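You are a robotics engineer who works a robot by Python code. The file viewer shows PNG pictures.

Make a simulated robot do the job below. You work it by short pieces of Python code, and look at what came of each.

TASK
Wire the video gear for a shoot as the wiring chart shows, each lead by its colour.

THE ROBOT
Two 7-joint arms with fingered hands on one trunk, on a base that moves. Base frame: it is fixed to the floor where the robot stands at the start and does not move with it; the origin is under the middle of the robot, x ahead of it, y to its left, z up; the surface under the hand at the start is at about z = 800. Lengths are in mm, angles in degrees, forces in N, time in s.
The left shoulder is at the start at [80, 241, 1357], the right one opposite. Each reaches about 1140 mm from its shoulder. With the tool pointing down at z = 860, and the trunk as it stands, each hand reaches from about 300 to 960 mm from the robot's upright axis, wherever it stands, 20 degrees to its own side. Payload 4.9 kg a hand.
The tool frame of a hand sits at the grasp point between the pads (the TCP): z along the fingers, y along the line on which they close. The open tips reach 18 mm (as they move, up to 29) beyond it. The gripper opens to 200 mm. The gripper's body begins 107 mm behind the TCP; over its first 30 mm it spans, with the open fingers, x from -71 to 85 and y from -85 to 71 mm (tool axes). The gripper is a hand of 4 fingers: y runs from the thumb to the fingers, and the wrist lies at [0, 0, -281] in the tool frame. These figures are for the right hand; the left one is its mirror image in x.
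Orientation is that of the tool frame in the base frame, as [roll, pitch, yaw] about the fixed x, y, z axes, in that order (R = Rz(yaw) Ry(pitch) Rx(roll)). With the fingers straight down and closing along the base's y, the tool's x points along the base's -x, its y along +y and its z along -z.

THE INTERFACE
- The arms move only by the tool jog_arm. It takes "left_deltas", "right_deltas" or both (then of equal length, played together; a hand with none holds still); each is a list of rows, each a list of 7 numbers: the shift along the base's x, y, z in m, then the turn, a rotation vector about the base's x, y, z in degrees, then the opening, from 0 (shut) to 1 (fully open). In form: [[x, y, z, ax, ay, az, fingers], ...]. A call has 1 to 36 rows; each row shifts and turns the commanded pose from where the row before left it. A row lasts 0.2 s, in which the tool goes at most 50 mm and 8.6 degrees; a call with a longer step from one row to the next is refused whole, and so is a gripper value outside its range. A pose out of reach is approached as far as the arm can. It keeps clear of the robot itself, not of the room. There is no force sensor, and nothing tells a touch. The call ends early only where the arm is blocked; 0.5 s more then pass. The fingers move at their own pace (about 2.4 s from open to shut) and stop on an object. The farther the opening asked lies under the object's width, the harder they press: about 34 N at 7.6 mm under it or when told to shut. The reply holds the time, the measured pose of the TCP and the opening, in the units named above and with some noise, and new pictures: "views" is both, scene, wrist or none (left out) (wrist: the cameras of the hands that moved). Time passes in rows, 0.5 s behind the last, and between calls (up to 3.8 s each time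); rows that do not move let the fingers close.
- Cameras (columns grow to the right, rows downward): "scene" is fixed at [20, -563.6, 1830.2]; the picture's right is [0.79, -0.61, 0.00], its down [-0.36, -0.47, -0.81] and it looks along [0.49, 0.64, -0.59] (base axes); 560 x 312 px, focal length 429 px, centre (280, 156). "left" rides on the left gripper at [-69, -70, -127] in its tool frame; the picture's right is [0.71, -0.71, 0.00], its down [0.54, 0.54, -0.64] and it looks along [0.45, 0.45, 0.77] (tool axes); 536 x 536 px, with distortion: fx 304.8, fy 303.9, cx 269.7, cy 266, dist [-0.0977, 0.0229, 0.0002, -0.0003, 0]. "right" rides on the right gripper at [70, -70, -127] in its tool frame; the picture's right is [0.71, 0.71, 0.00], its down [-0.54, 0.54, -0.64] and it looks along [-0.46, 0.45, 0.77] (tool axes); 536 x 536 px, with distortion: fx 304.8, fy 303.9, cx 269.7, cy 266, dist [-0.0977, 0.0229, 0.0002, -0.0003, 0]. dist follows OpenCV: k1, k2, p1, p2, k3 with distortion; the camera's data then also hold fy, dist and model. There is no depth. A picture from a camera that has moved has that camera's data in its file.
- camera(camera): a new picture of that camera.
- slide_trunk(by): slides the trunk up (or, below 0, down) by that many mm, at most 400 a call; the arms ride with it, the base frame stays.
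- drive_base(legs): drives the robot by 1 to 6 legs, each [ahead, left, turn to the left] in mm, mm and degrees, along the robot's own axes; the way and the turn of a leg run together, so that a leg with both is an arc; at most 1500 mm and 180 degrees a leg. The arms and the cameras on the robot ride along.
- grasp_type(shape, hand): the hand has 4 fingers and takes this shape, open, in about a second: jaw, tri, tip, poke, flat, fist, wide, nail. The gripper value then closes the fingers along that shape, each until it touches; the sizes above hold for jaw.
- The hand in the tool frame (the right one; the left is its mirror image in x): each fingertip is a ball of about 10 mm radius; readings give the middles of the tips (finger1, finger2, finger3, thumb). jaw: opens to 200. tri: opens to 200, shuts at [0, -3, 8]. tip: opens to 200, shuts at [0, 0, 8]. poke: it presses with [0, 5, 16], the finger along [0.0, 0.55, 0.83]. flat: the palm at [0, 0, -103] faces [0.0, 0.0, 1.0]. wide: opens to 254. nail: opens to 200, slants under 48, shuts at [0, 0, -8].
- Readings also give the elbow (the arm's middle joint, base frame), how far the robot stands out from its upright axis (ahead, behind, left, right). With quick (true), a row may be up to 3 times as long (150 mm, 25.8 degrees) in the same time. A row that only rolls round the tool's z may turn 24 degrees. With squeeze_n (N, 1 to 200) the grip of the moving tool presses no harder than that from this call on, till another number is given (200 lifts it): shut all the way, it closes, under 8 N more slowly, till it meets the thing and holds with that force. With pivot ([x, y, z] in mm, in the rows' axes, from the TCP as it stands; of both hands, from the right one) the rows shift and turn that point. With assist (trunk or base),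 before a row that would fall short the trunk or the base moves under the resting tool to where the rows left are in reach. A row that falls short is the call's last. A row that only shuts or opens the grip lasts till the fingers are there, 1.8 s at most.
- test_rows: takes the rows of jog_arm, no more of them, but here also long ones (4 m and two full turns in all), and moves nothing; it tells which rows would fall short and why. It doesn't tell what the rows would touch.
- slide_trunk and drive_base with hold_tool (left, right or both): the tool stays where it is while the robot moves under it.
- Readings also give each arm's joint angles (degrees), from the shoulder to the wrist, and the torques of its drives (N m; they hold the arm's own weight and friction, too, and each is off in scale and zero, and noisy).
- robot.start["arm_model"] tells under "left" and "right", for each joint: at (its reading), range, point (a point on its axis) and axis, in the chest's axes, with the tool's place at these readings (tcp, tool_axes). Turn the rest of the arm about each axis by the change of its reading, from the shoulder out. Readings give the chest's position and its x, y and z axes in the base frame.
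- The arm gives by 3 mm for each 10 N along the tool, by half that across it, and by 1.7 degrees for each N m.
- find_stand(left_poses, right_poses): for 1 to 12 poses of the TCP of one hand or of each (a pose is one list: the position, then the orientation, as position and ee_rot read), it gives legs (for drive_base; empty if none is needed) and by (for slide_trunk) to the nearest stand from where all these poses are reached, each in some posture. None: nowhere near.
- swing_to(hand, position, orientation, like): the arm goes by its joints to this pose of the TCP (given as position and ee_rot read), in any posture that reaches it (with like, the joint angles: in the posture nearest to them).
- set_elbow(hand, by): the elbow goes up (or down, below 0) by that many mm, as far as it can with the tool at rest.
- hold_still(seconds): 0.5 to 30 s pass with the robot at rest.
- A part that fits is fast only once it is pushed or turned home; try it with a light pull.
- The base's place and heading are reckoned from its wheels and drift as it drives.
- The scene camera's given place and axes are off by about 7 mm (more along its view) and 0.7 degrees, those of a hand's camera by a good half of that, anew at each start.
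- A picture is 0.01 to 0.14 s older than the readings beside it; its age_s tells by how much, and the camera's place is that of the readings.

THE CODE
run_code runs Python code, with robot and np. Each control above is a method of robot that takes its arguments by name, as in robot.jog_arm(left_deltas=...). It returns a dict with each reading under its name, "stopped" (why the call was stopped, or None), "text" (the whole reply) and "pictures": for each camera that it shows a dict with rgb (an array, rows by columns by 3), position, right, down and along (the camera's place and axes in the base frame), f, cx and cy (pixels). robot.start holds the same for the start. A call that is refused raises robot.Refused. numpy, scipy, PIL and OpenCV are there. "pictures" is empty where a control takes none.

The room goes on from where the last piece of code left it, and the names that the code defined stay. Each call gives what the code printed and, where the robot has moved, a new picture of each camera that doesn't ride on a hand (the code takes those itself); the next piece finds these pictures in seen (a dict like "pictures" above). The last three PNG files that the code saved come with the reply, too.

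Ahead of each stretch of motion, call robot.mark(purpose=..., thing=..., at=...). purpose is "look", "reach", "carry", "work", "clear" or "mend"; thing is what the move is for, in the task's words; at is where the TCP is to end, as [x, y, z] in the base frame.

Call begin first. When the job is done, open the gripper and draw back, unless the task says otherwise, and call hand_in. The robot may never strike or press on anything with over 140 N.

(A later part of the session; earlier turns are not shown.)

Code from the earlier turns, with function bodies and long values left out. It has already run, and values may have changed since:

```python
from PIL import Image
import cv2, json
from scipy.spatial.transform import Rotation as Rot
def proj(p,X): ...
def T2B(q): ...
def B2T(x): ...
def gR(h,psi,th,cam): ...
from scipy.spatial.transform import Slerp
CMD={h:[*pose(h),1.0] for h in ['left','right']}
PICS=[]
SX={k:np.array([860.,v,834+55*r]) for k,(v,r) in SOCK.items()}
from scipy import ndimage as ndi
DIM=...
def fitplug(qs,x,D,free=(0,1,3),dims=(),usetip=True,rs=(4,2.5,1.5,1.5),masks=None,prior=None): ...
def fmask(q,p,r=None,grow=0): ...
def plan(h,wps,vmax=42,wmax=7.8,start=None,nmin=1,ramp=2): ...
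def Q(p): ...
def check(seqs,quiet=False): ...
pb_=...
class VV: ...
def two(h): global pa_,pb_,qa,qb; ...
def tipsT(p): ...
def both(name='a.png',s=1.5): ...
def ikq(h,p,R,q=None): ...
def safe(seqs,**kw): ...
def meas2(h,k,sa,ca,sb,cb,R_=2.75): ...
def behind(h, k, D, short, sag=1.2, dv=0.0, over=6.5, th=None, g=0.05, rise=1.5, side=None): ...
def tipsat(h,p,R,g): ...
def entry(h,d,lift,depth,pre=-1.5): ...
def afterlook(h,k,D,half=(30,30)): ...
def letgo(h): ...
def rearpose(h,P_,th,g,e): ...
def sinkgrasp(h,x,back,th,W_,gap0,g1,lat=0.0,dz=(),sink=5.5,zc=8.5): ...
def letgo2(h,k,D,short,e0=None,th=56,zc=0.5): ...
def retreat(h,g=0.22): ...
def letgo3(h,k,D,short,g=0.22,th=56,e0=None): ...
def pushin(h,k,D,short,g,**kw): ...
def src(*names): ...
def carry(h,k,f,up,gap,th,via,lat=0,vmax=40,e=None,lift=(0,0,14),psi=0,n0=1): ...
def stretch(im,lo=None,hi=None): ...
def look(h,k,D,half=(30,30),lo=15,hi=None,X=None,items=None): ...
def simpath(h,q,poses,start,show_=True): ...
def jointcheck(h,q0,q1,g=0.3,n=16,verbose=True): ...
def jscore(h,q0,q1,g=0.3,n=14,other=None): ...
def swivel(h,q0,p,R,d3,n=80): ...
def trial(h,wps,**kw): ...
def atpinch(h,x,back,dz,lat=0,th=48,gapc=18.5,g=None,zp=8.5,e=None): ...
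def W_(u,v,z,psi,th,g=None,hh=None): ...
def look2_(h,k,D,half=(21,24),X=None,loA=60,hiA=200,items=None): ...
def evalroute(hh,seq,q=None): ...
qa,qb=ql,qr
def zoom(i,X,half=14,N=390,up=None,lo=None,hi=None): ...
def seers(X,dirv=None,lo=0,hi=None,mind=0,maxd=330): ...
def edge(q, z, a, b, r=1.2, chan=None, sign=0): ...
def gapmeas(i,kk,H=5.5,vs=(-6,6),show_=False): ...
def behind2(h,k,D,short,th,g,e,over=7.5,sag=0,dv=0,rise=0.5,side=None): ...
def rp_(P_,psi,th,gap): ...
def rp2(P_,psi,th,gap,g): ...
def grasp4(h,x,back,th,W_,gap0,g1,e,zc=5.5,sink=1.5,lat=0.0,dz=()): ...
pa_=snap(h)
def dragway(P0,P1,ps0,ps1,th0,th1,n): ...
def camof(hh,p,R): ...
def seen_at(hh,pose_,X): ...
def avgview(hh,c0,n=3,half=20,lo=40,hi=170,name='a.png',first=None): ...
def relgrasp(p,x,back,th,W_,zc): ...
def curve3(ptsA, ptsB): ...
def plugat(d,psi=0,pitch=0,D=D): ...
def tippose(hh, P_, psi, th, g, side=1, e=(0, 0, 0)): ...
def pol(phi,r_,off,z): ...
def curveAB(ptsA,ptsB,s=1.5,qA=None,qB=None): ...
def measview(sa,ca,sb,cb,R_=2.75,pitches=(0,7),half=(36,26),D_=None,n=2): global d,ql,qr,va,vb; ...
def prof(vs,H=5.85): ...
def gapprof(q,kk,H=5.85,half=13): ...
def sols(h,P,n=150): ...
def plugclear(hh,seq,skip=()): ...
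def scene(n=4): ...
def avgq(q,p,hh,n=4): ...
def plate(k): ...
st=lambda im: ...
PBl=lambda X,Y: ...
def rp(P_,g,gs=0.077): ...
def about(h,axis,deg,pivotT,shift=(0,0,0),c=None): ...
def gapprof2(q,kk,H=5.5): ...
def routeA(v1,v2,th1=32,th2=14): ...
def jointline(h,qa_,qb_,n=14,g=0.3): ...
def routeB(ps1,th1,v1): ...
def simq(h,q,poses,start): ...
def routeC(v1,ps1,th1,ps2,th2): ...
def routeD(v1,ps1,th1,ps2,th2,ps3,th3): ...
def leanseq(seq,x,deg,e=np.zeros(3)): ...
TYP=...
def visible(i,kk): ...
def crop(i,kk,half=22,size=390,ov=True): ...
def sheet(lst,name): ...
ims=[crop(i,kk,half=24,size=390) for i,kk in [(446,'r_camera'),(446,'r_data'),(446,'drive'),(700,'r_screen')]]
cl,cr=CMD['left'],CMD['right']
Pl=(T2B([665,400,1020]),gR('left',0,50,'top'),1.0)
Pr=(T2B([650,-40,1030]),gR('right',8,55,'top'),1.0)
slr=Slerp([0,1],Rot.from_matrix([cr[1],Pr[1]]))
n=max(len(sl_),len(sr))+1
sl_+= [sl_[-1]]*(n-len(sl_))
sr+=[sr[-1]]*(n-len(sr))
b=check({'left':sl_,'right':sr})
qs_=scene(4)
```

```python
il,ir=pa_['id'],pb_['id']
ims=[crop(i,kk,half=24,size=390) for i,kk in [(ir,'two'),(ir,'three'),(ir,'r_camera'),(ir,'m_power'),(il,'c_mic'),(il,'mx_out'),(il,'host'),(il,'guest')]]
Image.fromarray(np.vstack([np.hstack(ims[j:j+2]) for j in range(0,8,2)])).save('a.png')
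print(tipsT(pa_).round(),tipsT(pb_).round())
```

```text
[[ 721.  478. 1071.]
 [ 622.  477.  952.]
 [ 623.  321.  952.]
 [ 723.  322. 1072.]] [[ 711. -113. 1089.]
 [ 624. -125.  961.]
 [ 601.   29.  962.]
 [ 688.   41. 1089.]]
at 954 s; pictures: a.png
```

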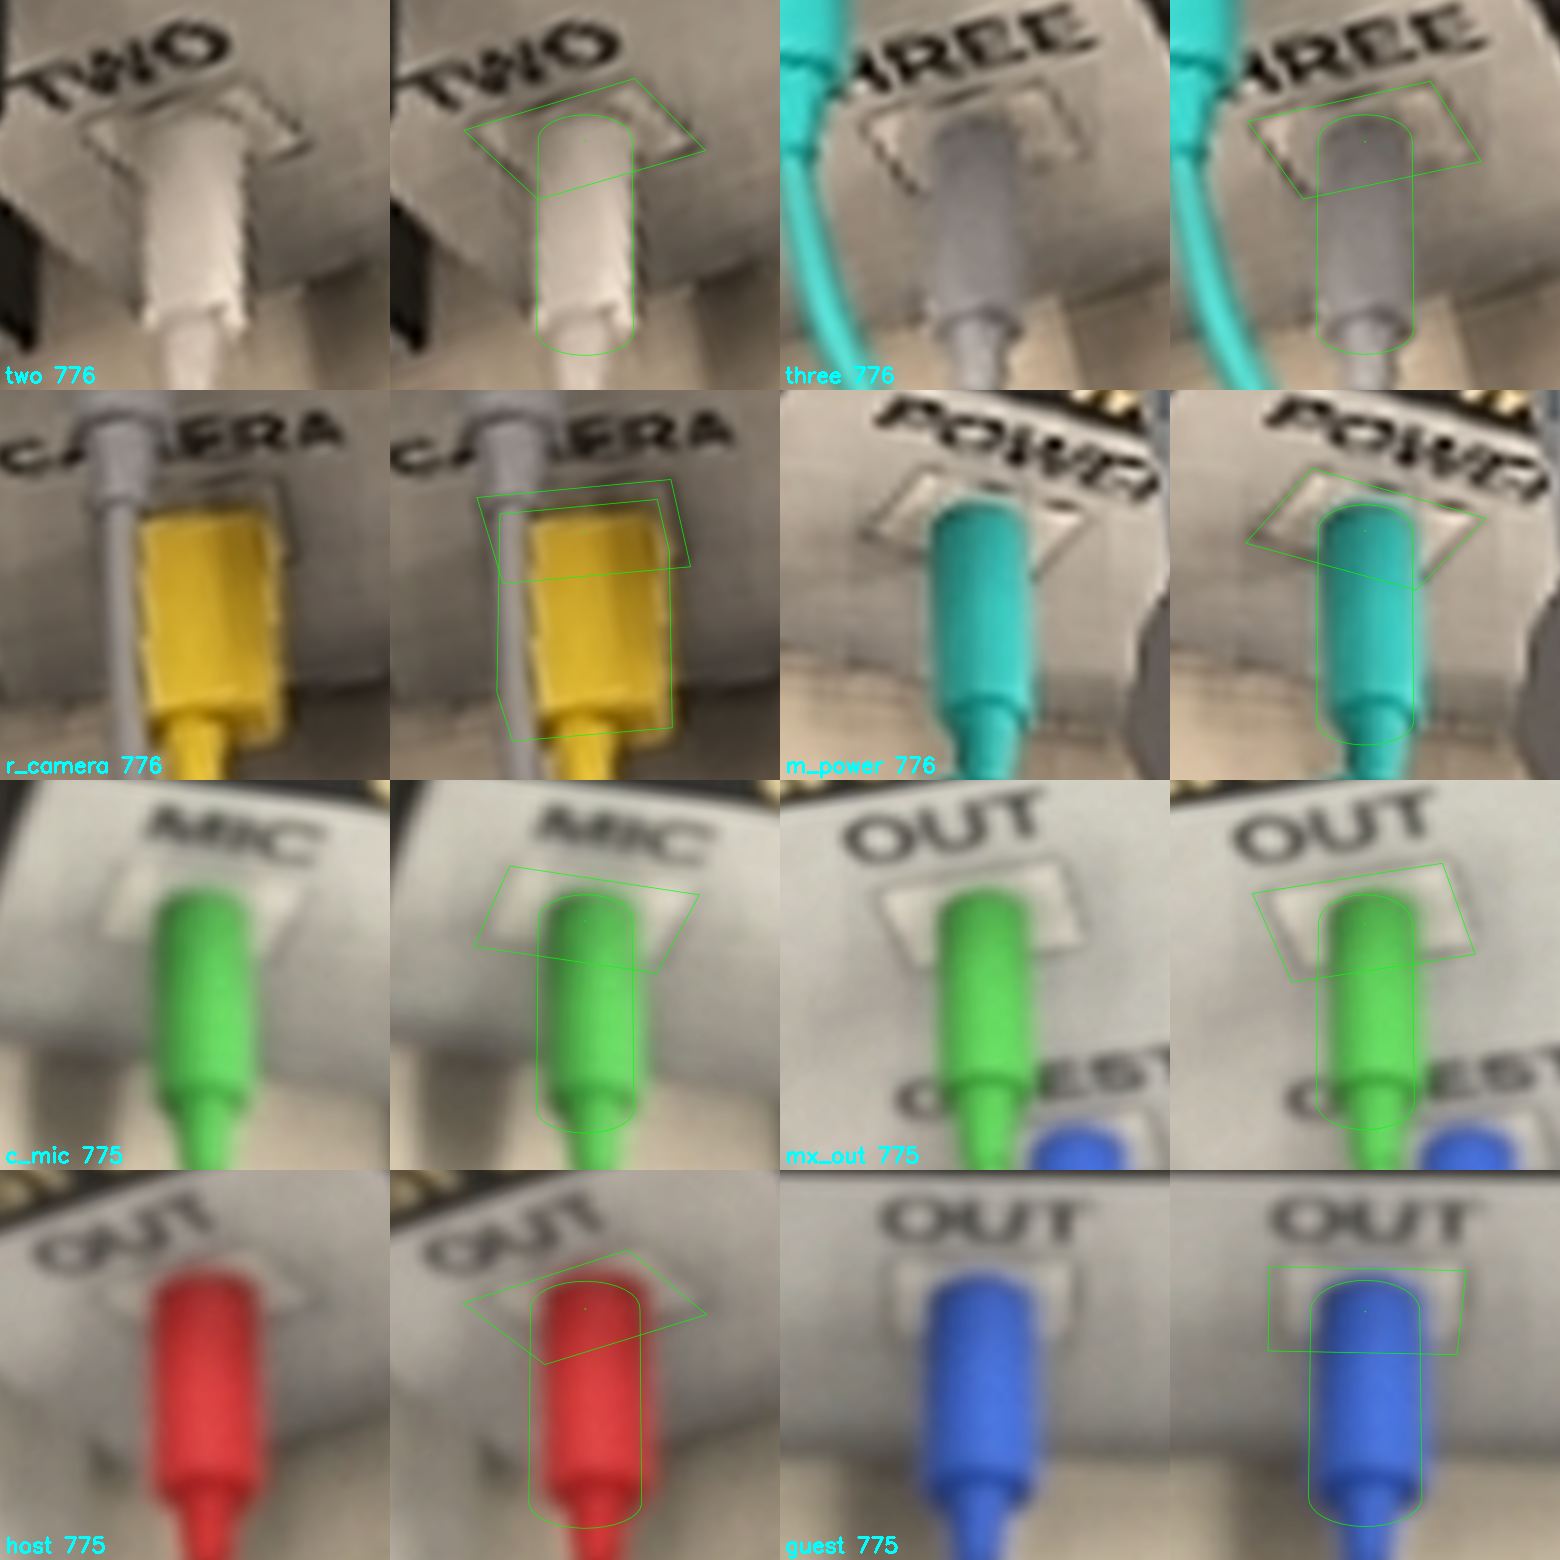

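```python
qv=avgq(qb,pb_,'right',6); PICS.append(dict(pb_,rgb=qv['rgb'])); iv=len(PICS)-1
def gp(i,kk,H=5.5):
    q=Q(PICS[i]); s0=SX[kk]; cam=B2T(q['position']); tana=(s0[0]-cam[0])/(cam[2]-s0[2]-H)
    uu=np.linspace(14,-38,520); vv_=np.linspace(19,-19,380)
    X=np.zeros((520,380,3)); X[...,0]=s0[0]+uu[:,None]; X[...,1]=s0[1]+vv_; X[...,2]=s0[2]+H
    uv=proj(q,T2B(X)); im=np.stack([ndi.map_coordinates(q['rgb'][...,c].astype(float),[uv[...,1],uv[...,0]],order=3) for c in range(3)],-1)
    im=np.clip(im/np.percentile(im,97)*240,0,255).astype(np.uint8).copy()
    cv2.putText(im,f'{kk} {i} t{tana:.2f}',(5,512),0,0.7,(0,255,0),2); return im
row1=[gp(iv,a) for a in ('r_camera','r_screen','c_video','drive')]
row2=[gp(i,'r_camera') for i in (630,635,647,653)]
row3=[gp(i,'r_camera') for i in (158,312,239,395)]
Image.fromarray(np.vstack([np.hstack(r_) for r_ in (row1,row2,row3)])).save('a.png')
```

```text
at 954 s; pictures: a.png
```

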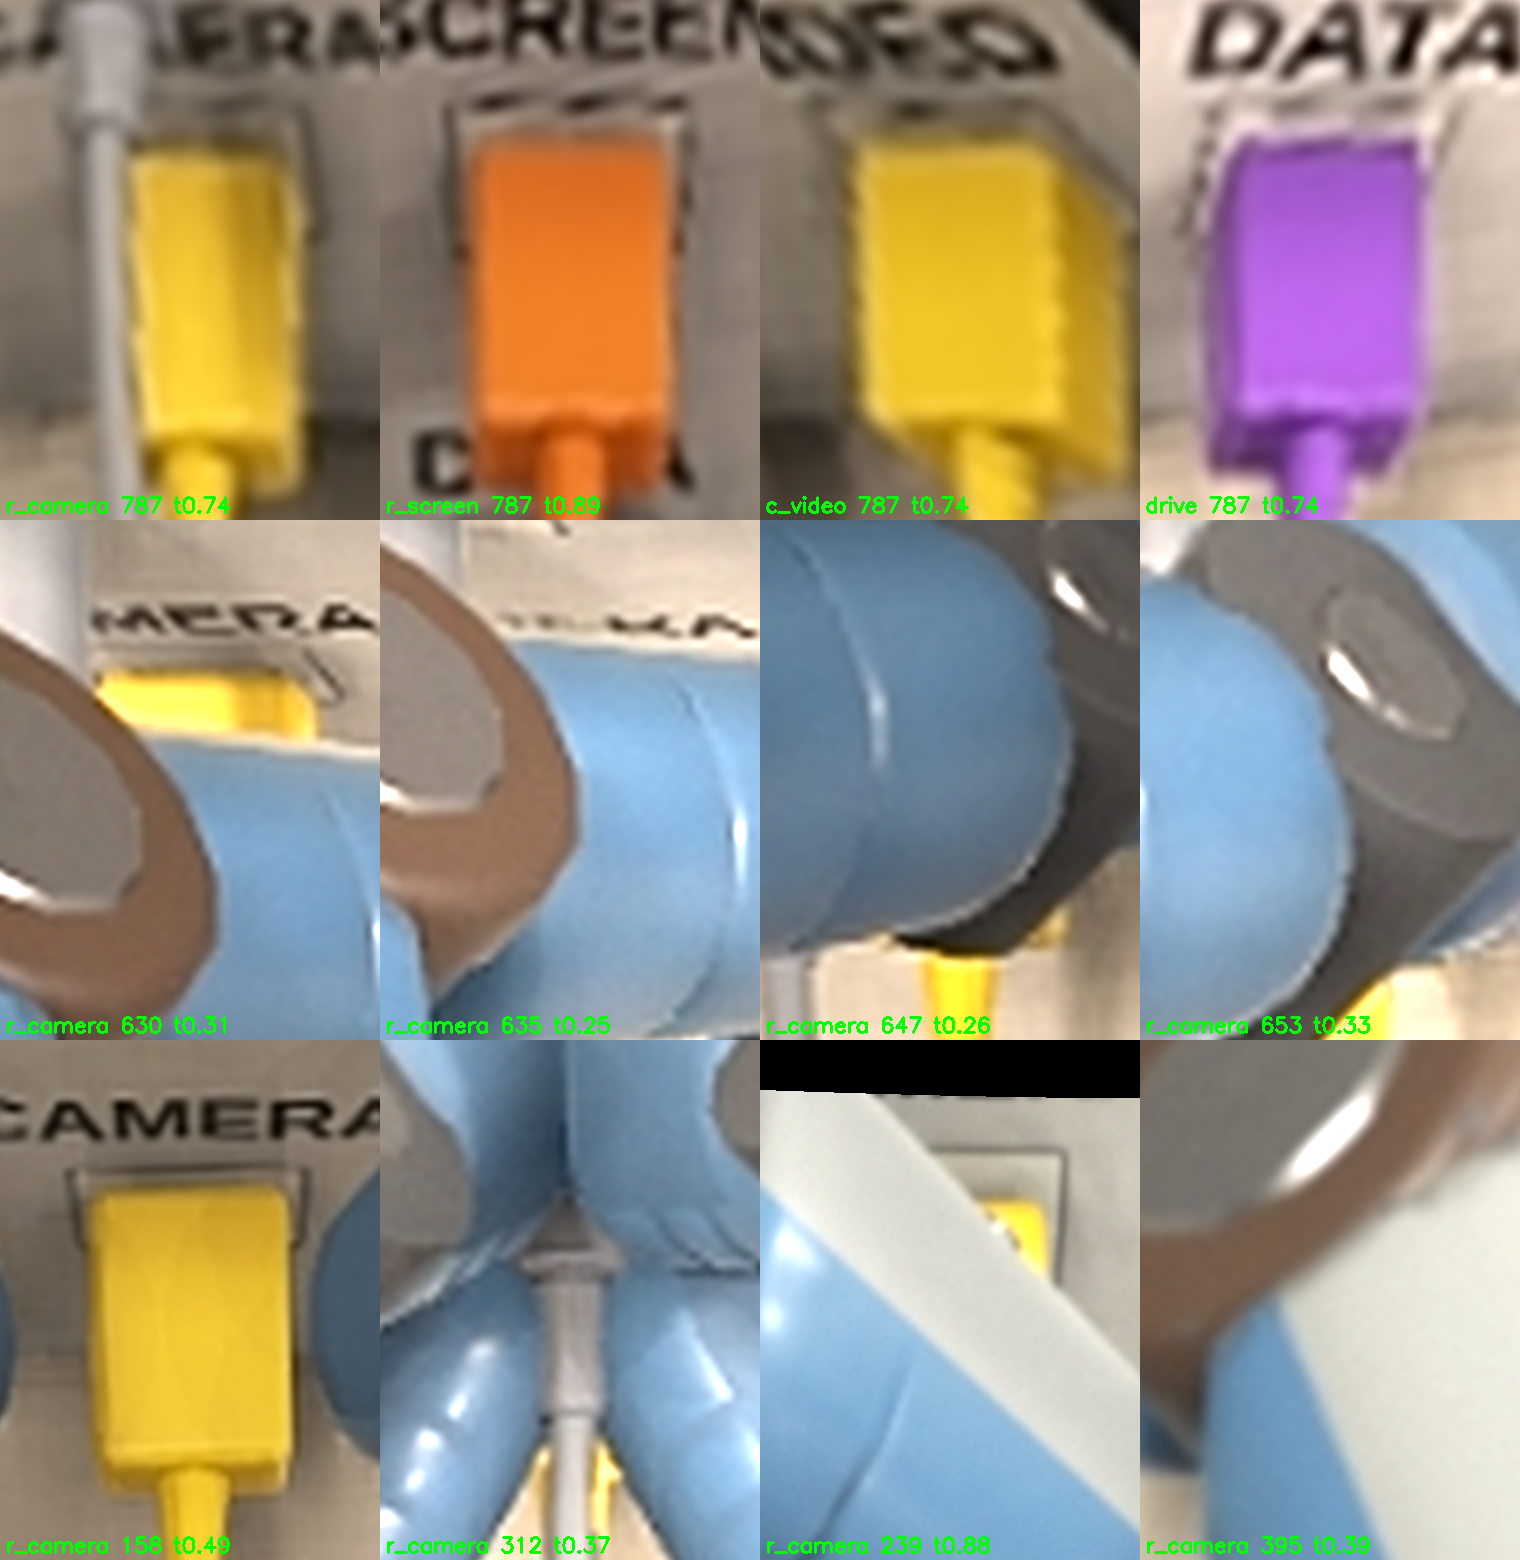

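```python
kk='r_camera'; c_=[]
for i in range(158,len(PICS)):
    p=PICS[i]
    if p.get('cam') not in('left','right'): continue
    q=Q(p); dd=B2T(p['position'])-SX[kk]
    if np.linalg.norm(dd)>345: continue
    pts=T2B(SX[kk]+np.array([[0,0,5.5],[0,-8,5.5],[0,8,5.5],[-26,0,5.5],[0,0,10]]))
    if ((pts-q['position'])@q['along']).min()<60: continue
    uv=proj(q,pts)
    if uv.min()<8 or uv.max()>528: continue
    rgb=np.array([p['rgb'][int(b+0.5),int(a+0.5)] for a,b in proj(q,T2B(SX[kk]+np.array([[-4,0,5.5],[-4,-6,5.5],[-22,0,5.5],[-22,-6,5.5]])))]).astype(float)
    yel=((rgb[:,0]>1.8*rgb[:,2])&(rgb[:,1]>1.5*rgb[:,2])).sum()
    if yel>=3 and (not c_ or np.linalg.norm(dd-c_[-1][1])>6): c_.append((i,dd))
print([(i,d_.round().astype(int).tolist()) for i,d_ in c_])
ims=[gp(i,kk) for i,_ in c_][:12]
while len(ims)%4: ims.append(np.zeros_like(ims[0]))
Image.fromarray(np.vstack([np.hstack(ims[j:j+4]) for j in range(0,len(ims),4)])).save('a.png')
```

```text
[(158, [-93, 0, 188]), (212, [-48, 137, 171]), (214, [-34, 139, 177]), (217, [-50, 140, 177]), (219, [-35, 137, 175]), (221, [-96, 139, 169]), (223, [-84, 138, 163]), (228, [-125, 27, 148]), (232, [-116, 14, 145]), (292, [-48, 75, 170]), (300, [-85, 77, 162]), (335, [-76, -147, 173]), (337, [-83, -166, 168]), (339, [-74, -165, 170]), (341, [-67, -166, 168]), (347, [-127, 229, 185]), (376, [-124, -212, 181]), (477, [-50, 139, 226]), (478, [-127, -156, 190]), (479, [-32, 141, 230]), (480, [-129, -155, 189]), (481, [-31, 138, 230]), (482, [-129, -155, 189]), (502, [-49, 136, 224]), (503, [-130, -152, 186]), (504, [-25, 137, 228]), (505, [-130, -152, 186]), (509, [-20, 137, 227]), (510, [-130, -152, 186]), (511, [-18, 138, 231]), (512, [-131, -152, 186]), (513, [-17, 137, 229]), (514, [-129, -153, 184]), (517, [-84, 137, 221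]), (518, [-128, -153, 184]), (631, [-123, 228, 198])]
at 954 s; pictures: a.png
```

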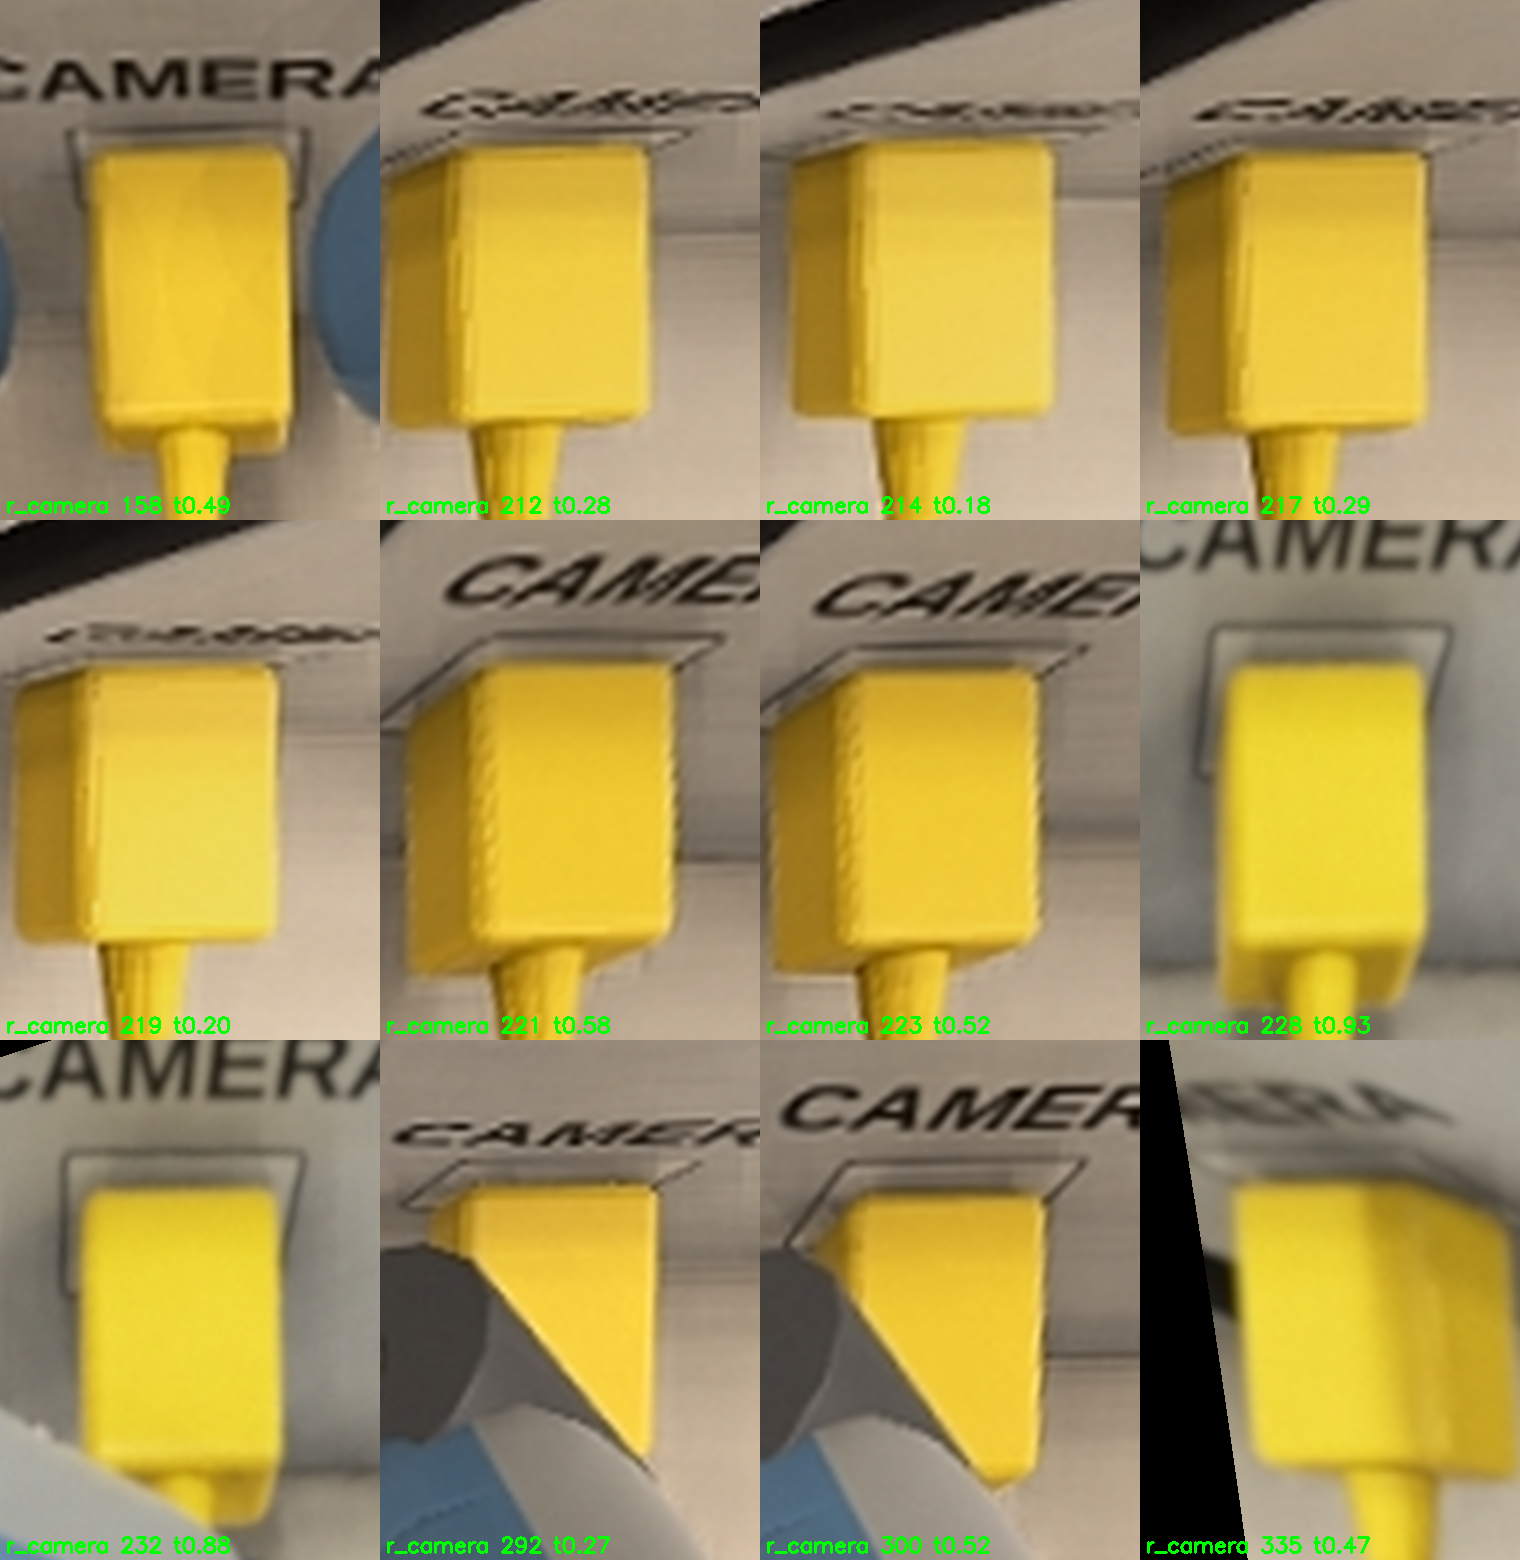

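```python
def series(kk,i0,test,H=5.5,maxd=300,maxt=0.6):
    c_=[]
    for i in range(i0,len(PICS)):
        p=PICS[i]
        if p.get('cam') not in('left','right'): continue
        q=Q(p); dd=B2T(p['position'])-SX[kk]
        if np.linalg.norm(dd)>maxd or -dd[0]/(dd[2]-H)>maxt: continue
        pts=T2B(SX[kk]+np.array([[0,0,H],[0,-8,H],[0,8,H],[0,0,10]]))
        if ((pts-q['position'])@q['along']).min()<60: continue
        uv=proj(q,pts)
        if uv.min()<6 or uv.max()>530: continue
        uv=proj(q,T2B(SX[kk]+np.array([[-3.5,0,H],[-3.5,-2,H-.4],[-3.5,2,H-.4]])))
        rgb=np.array([p['rgb'][int(b+0.5),int(a+0.5)] for a,b in uv]).astype(float)
        if test(rgb).all() and (not c_ or np.linalg.norm(dd-c_[-1][1])>10): c_.append((i,dd))
    return [i for i,_ in c_]
yel=lambda c:(c[:,0]>1.8*c[:,2])&(c[:,1]>1.5*c[:,2]); pur=lambda c:(c[:,2]>1.4*c[:,1])&(c[:,0]>1.2*c[:,1]); ora=lambda c:(c[:,0]>1.5*c[:,1])&(c[:,1]>1.3*c[:,2])
rows=[]
for kk,i0,t_ in [('c_video',175,yel),('drive',343,pur),('r_data',370,pur)]:
    ss=series(kk,i0,t_); print(kk,ss)
    pick=(ss[:2]+ss[2:][-3:]) if len(ss)>5 else ss
    ims=[gp(i,kk)[60:,40:340] for i in pick]
    for im,i in zip(ims,pick): 
        cam=B2T(PICS[i]['position'])-SX[kk]; cv2.putText(im,f'{kk} {i} t{-cam[0]/(cam[2]-5.5):.2f}',(3,20),0,0.6,(0,255,0),2)
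    while len(ims)<5: ims.append(np.zeros_like(ims[0]))
    rows.append(np.hstack(ims))
Image.fromarray(np.vstack(rows)).save('a.png')
```

```text
c_video [190, 192, 196, 212, 221, 223, 292, 296, 298, 300, 389, 391, 395, 398, 746, 751, 765, 769, 773]
drive [343, 352, 356, 362, 373, 424, 441, 664, 676, 680, 687, 699]
r_data [370, 373, 389, 391, 395, 445]
at 954 s; pictures: a.png
```

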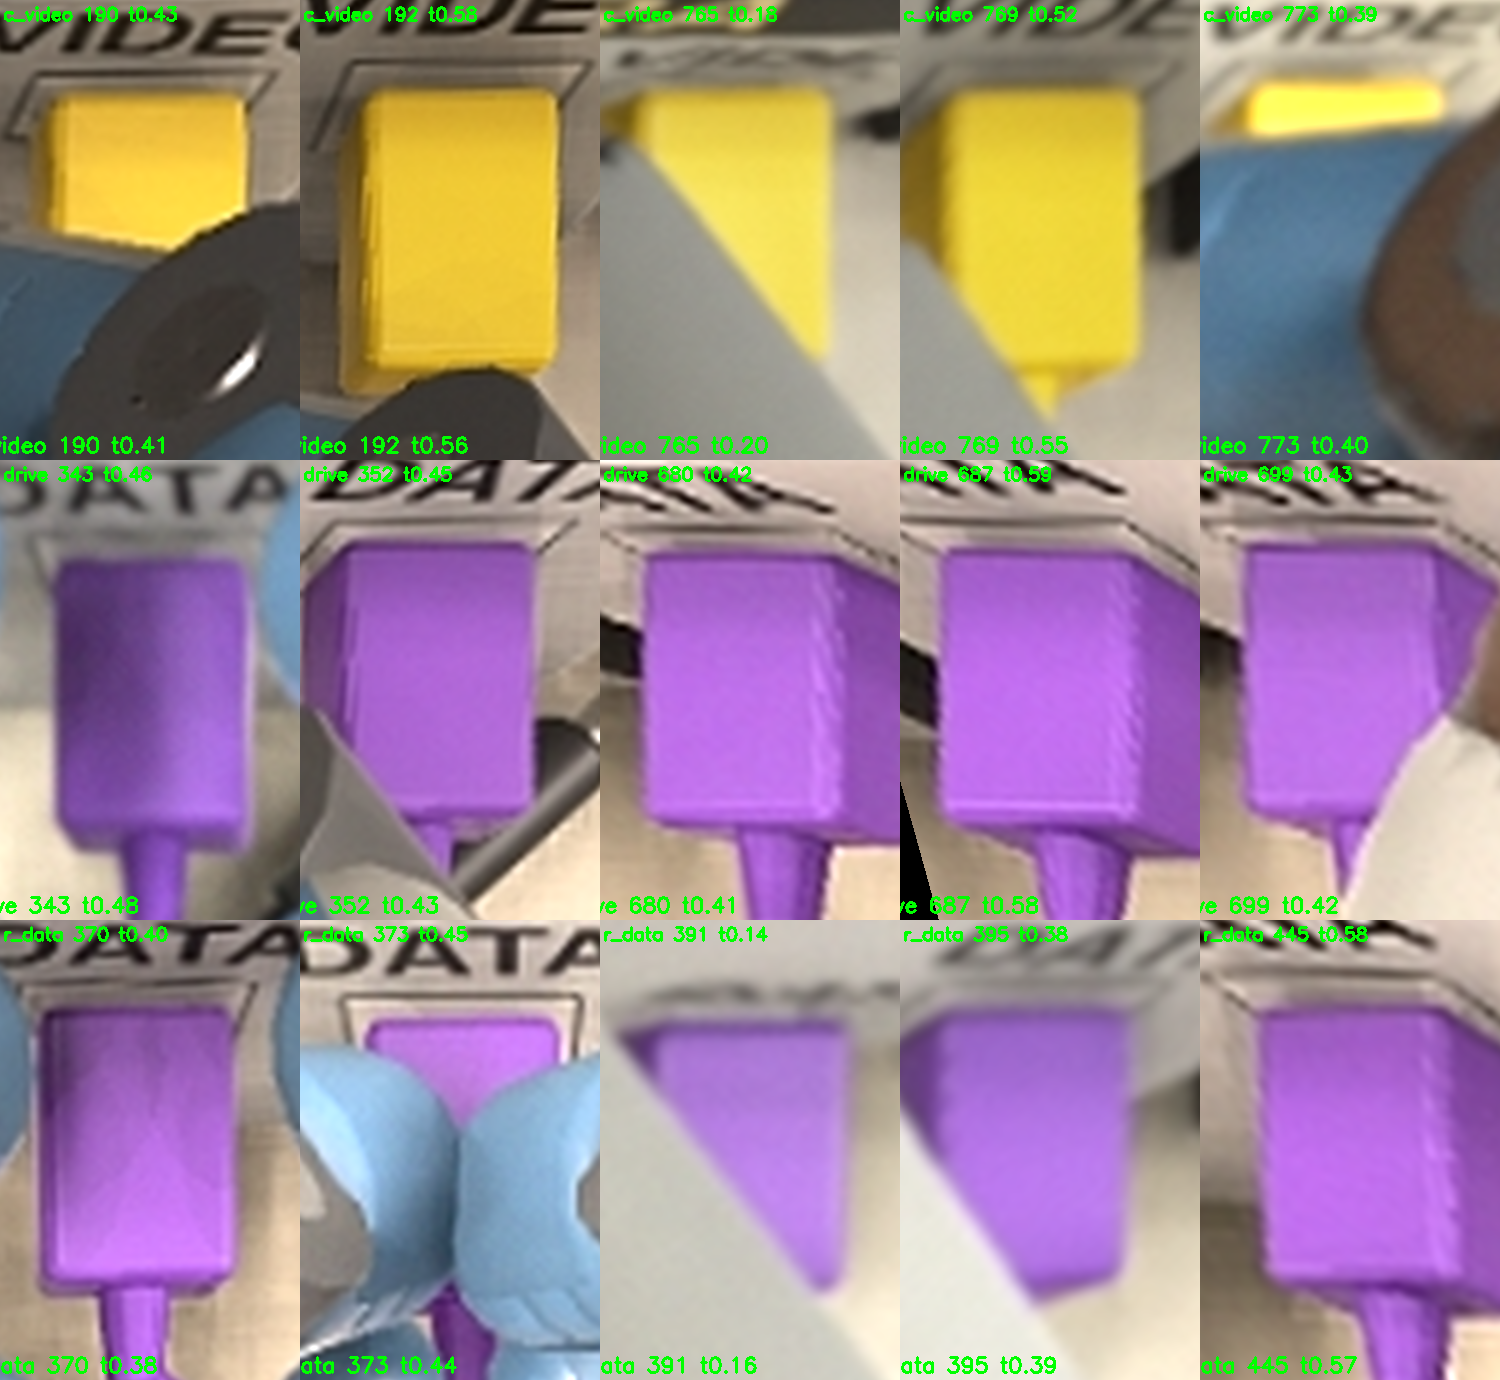

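```python
red=lambda c:(c[:,0]>2*c[:,1])&(c[:,0]>2*c[:,2]); blu=lambda c:(c[:,2]>1.7*c[:,0])&(c[:,2]>1.55*c[:,1]); tea=lambda c:(c[:,1]>1.6*c[:,0])&(c[:,2]>1.4*c[:,0])&(c[:,1]>c[:,2])
def sheet2(spec,name):
    rows=[]
    for kk,pick,H in spec:
        ims=[gp(i,kk,H)[60:,40:340] for i in pick]
        for im,i in zip(ims,pick):
            cam=B2T(PICS[i]['position'])-SX[kk]; cv2.putText(im,f'{kk} {i} v{cam[1]:.0f}',(3,20),0,0.6,(0,255,0),2)
        while len(ims)<5: ims.append(np.zeros_like(ims[0]))
        rows.append(np.hstack(ims))
    Image.fromarray(np.vstack(rows)).save(name)
spec=[]
for kk,t_,H in [('host',red,6.8),('mx_host',red,6.8),('mx_guest',blu,6.8),('guest',blu,6.8),('four',tea,5.85),('m_power',tea,5.85)]:
    ss=series(kk,60,t_,H=H,maxd=290); print(kk,ss)
    spec.append((kk,(ss[:1]+ss[1:][-4:]),H))
sheet2(spec[:3],'a.png'); sheet2(spec[3:],'b.png')
```

```text
host [87, 98, 100, 269, 274, 282, 542, 710, 715, 722]
mx_host [102, 104, 249, 251, 257, 265, 267, 274, 280, 544, 710]
mx_guest [286, 402, 542]
guest [261, 265, 267, 278, 280, 398, 401, 402, 407, 411, 542, 596, 605, 616, 746, 751, 769]
four [477, 515, 630, 635, 643, 647, 649, 653]
m_power [443, 445, 630, 635, 643, 664, 687, 699]
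at 954 s; pictures: a.png, b.png
```

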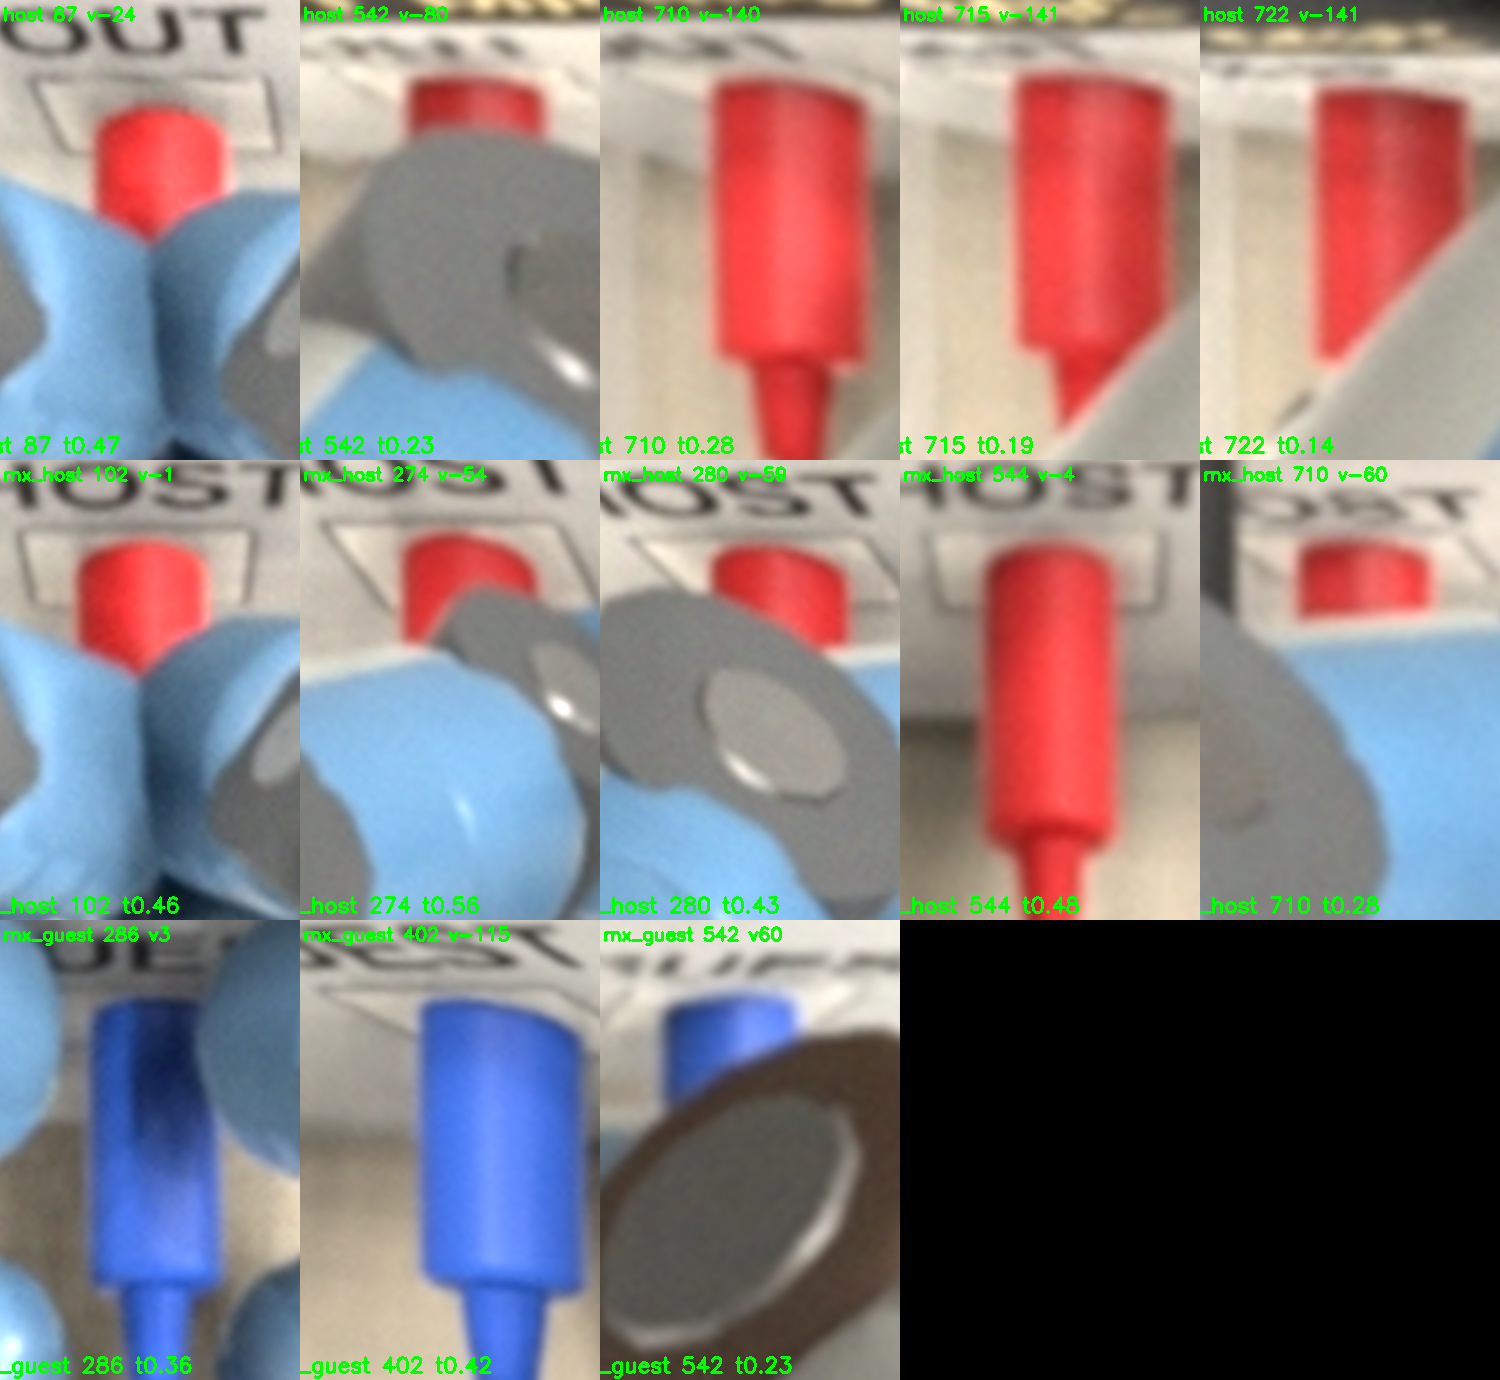

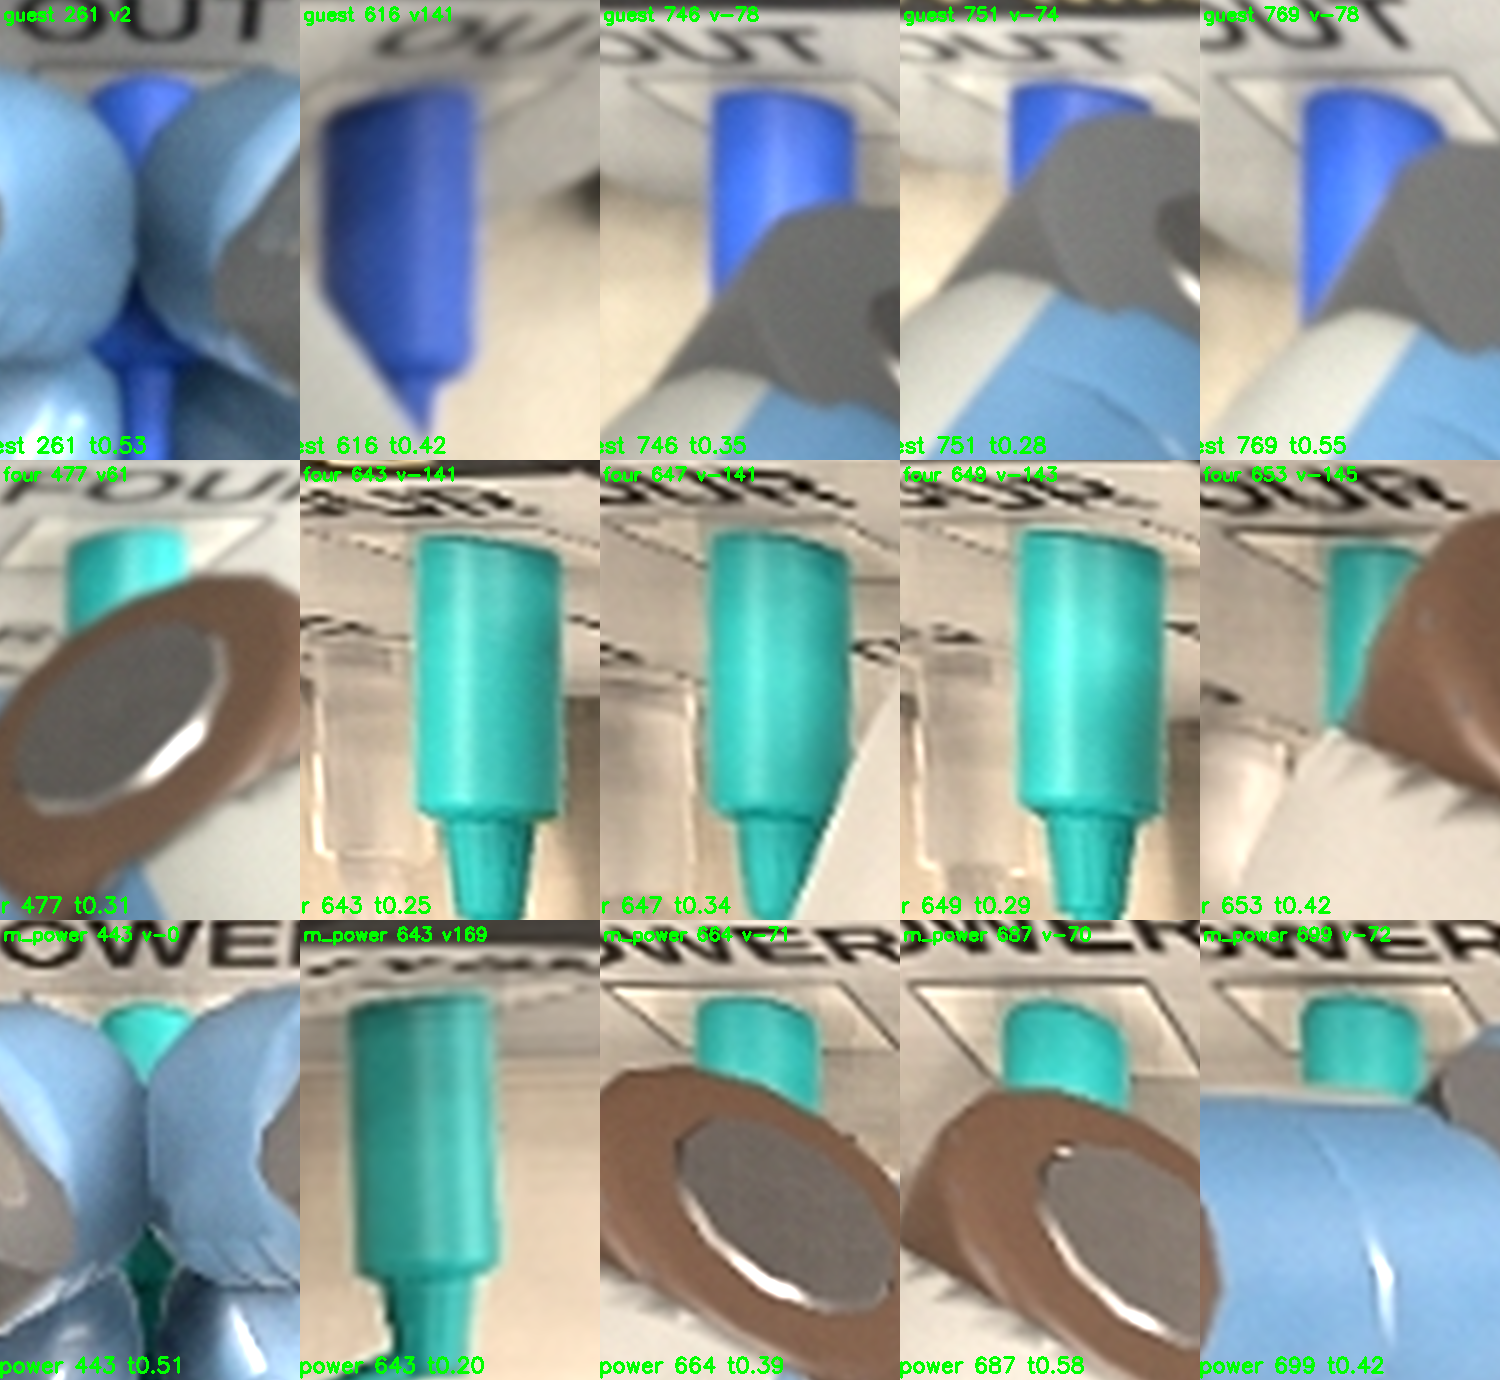

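```python
sheet2([('three',[300,630,635,647,653],5.85),('two',[223,635,647,651,653],5.85),('one',[517,635,647,651,653],5.85)],'a.png')
sheet2([('c_power',[208,746,753,769,767],5.85),('r_power',[312,630,635,647,653],5.85),('mx_power',[618,629,710,715,728],5.85)],'b.png')
```

```text
code504:7: RuntimeWarning: invalid value encountered in divide
  im=np.clip(im/np.percentile(im,97)*240,0,255).astype(np.uint8).copy()
code504:7: RuntimeWarning: invalid value encountered in cast
  im=np.clip(im/np.percentile(im,97)*240,0,255).astype(np.uint8).copy()
code504:7: RuntimeWarning: divide by zero encountered in divide
  im=np.clip(im/np.percentile(im,97)*240,0,255).astype(np.uint8).copy()
at 954 s; pictures: a.png, b.png
```

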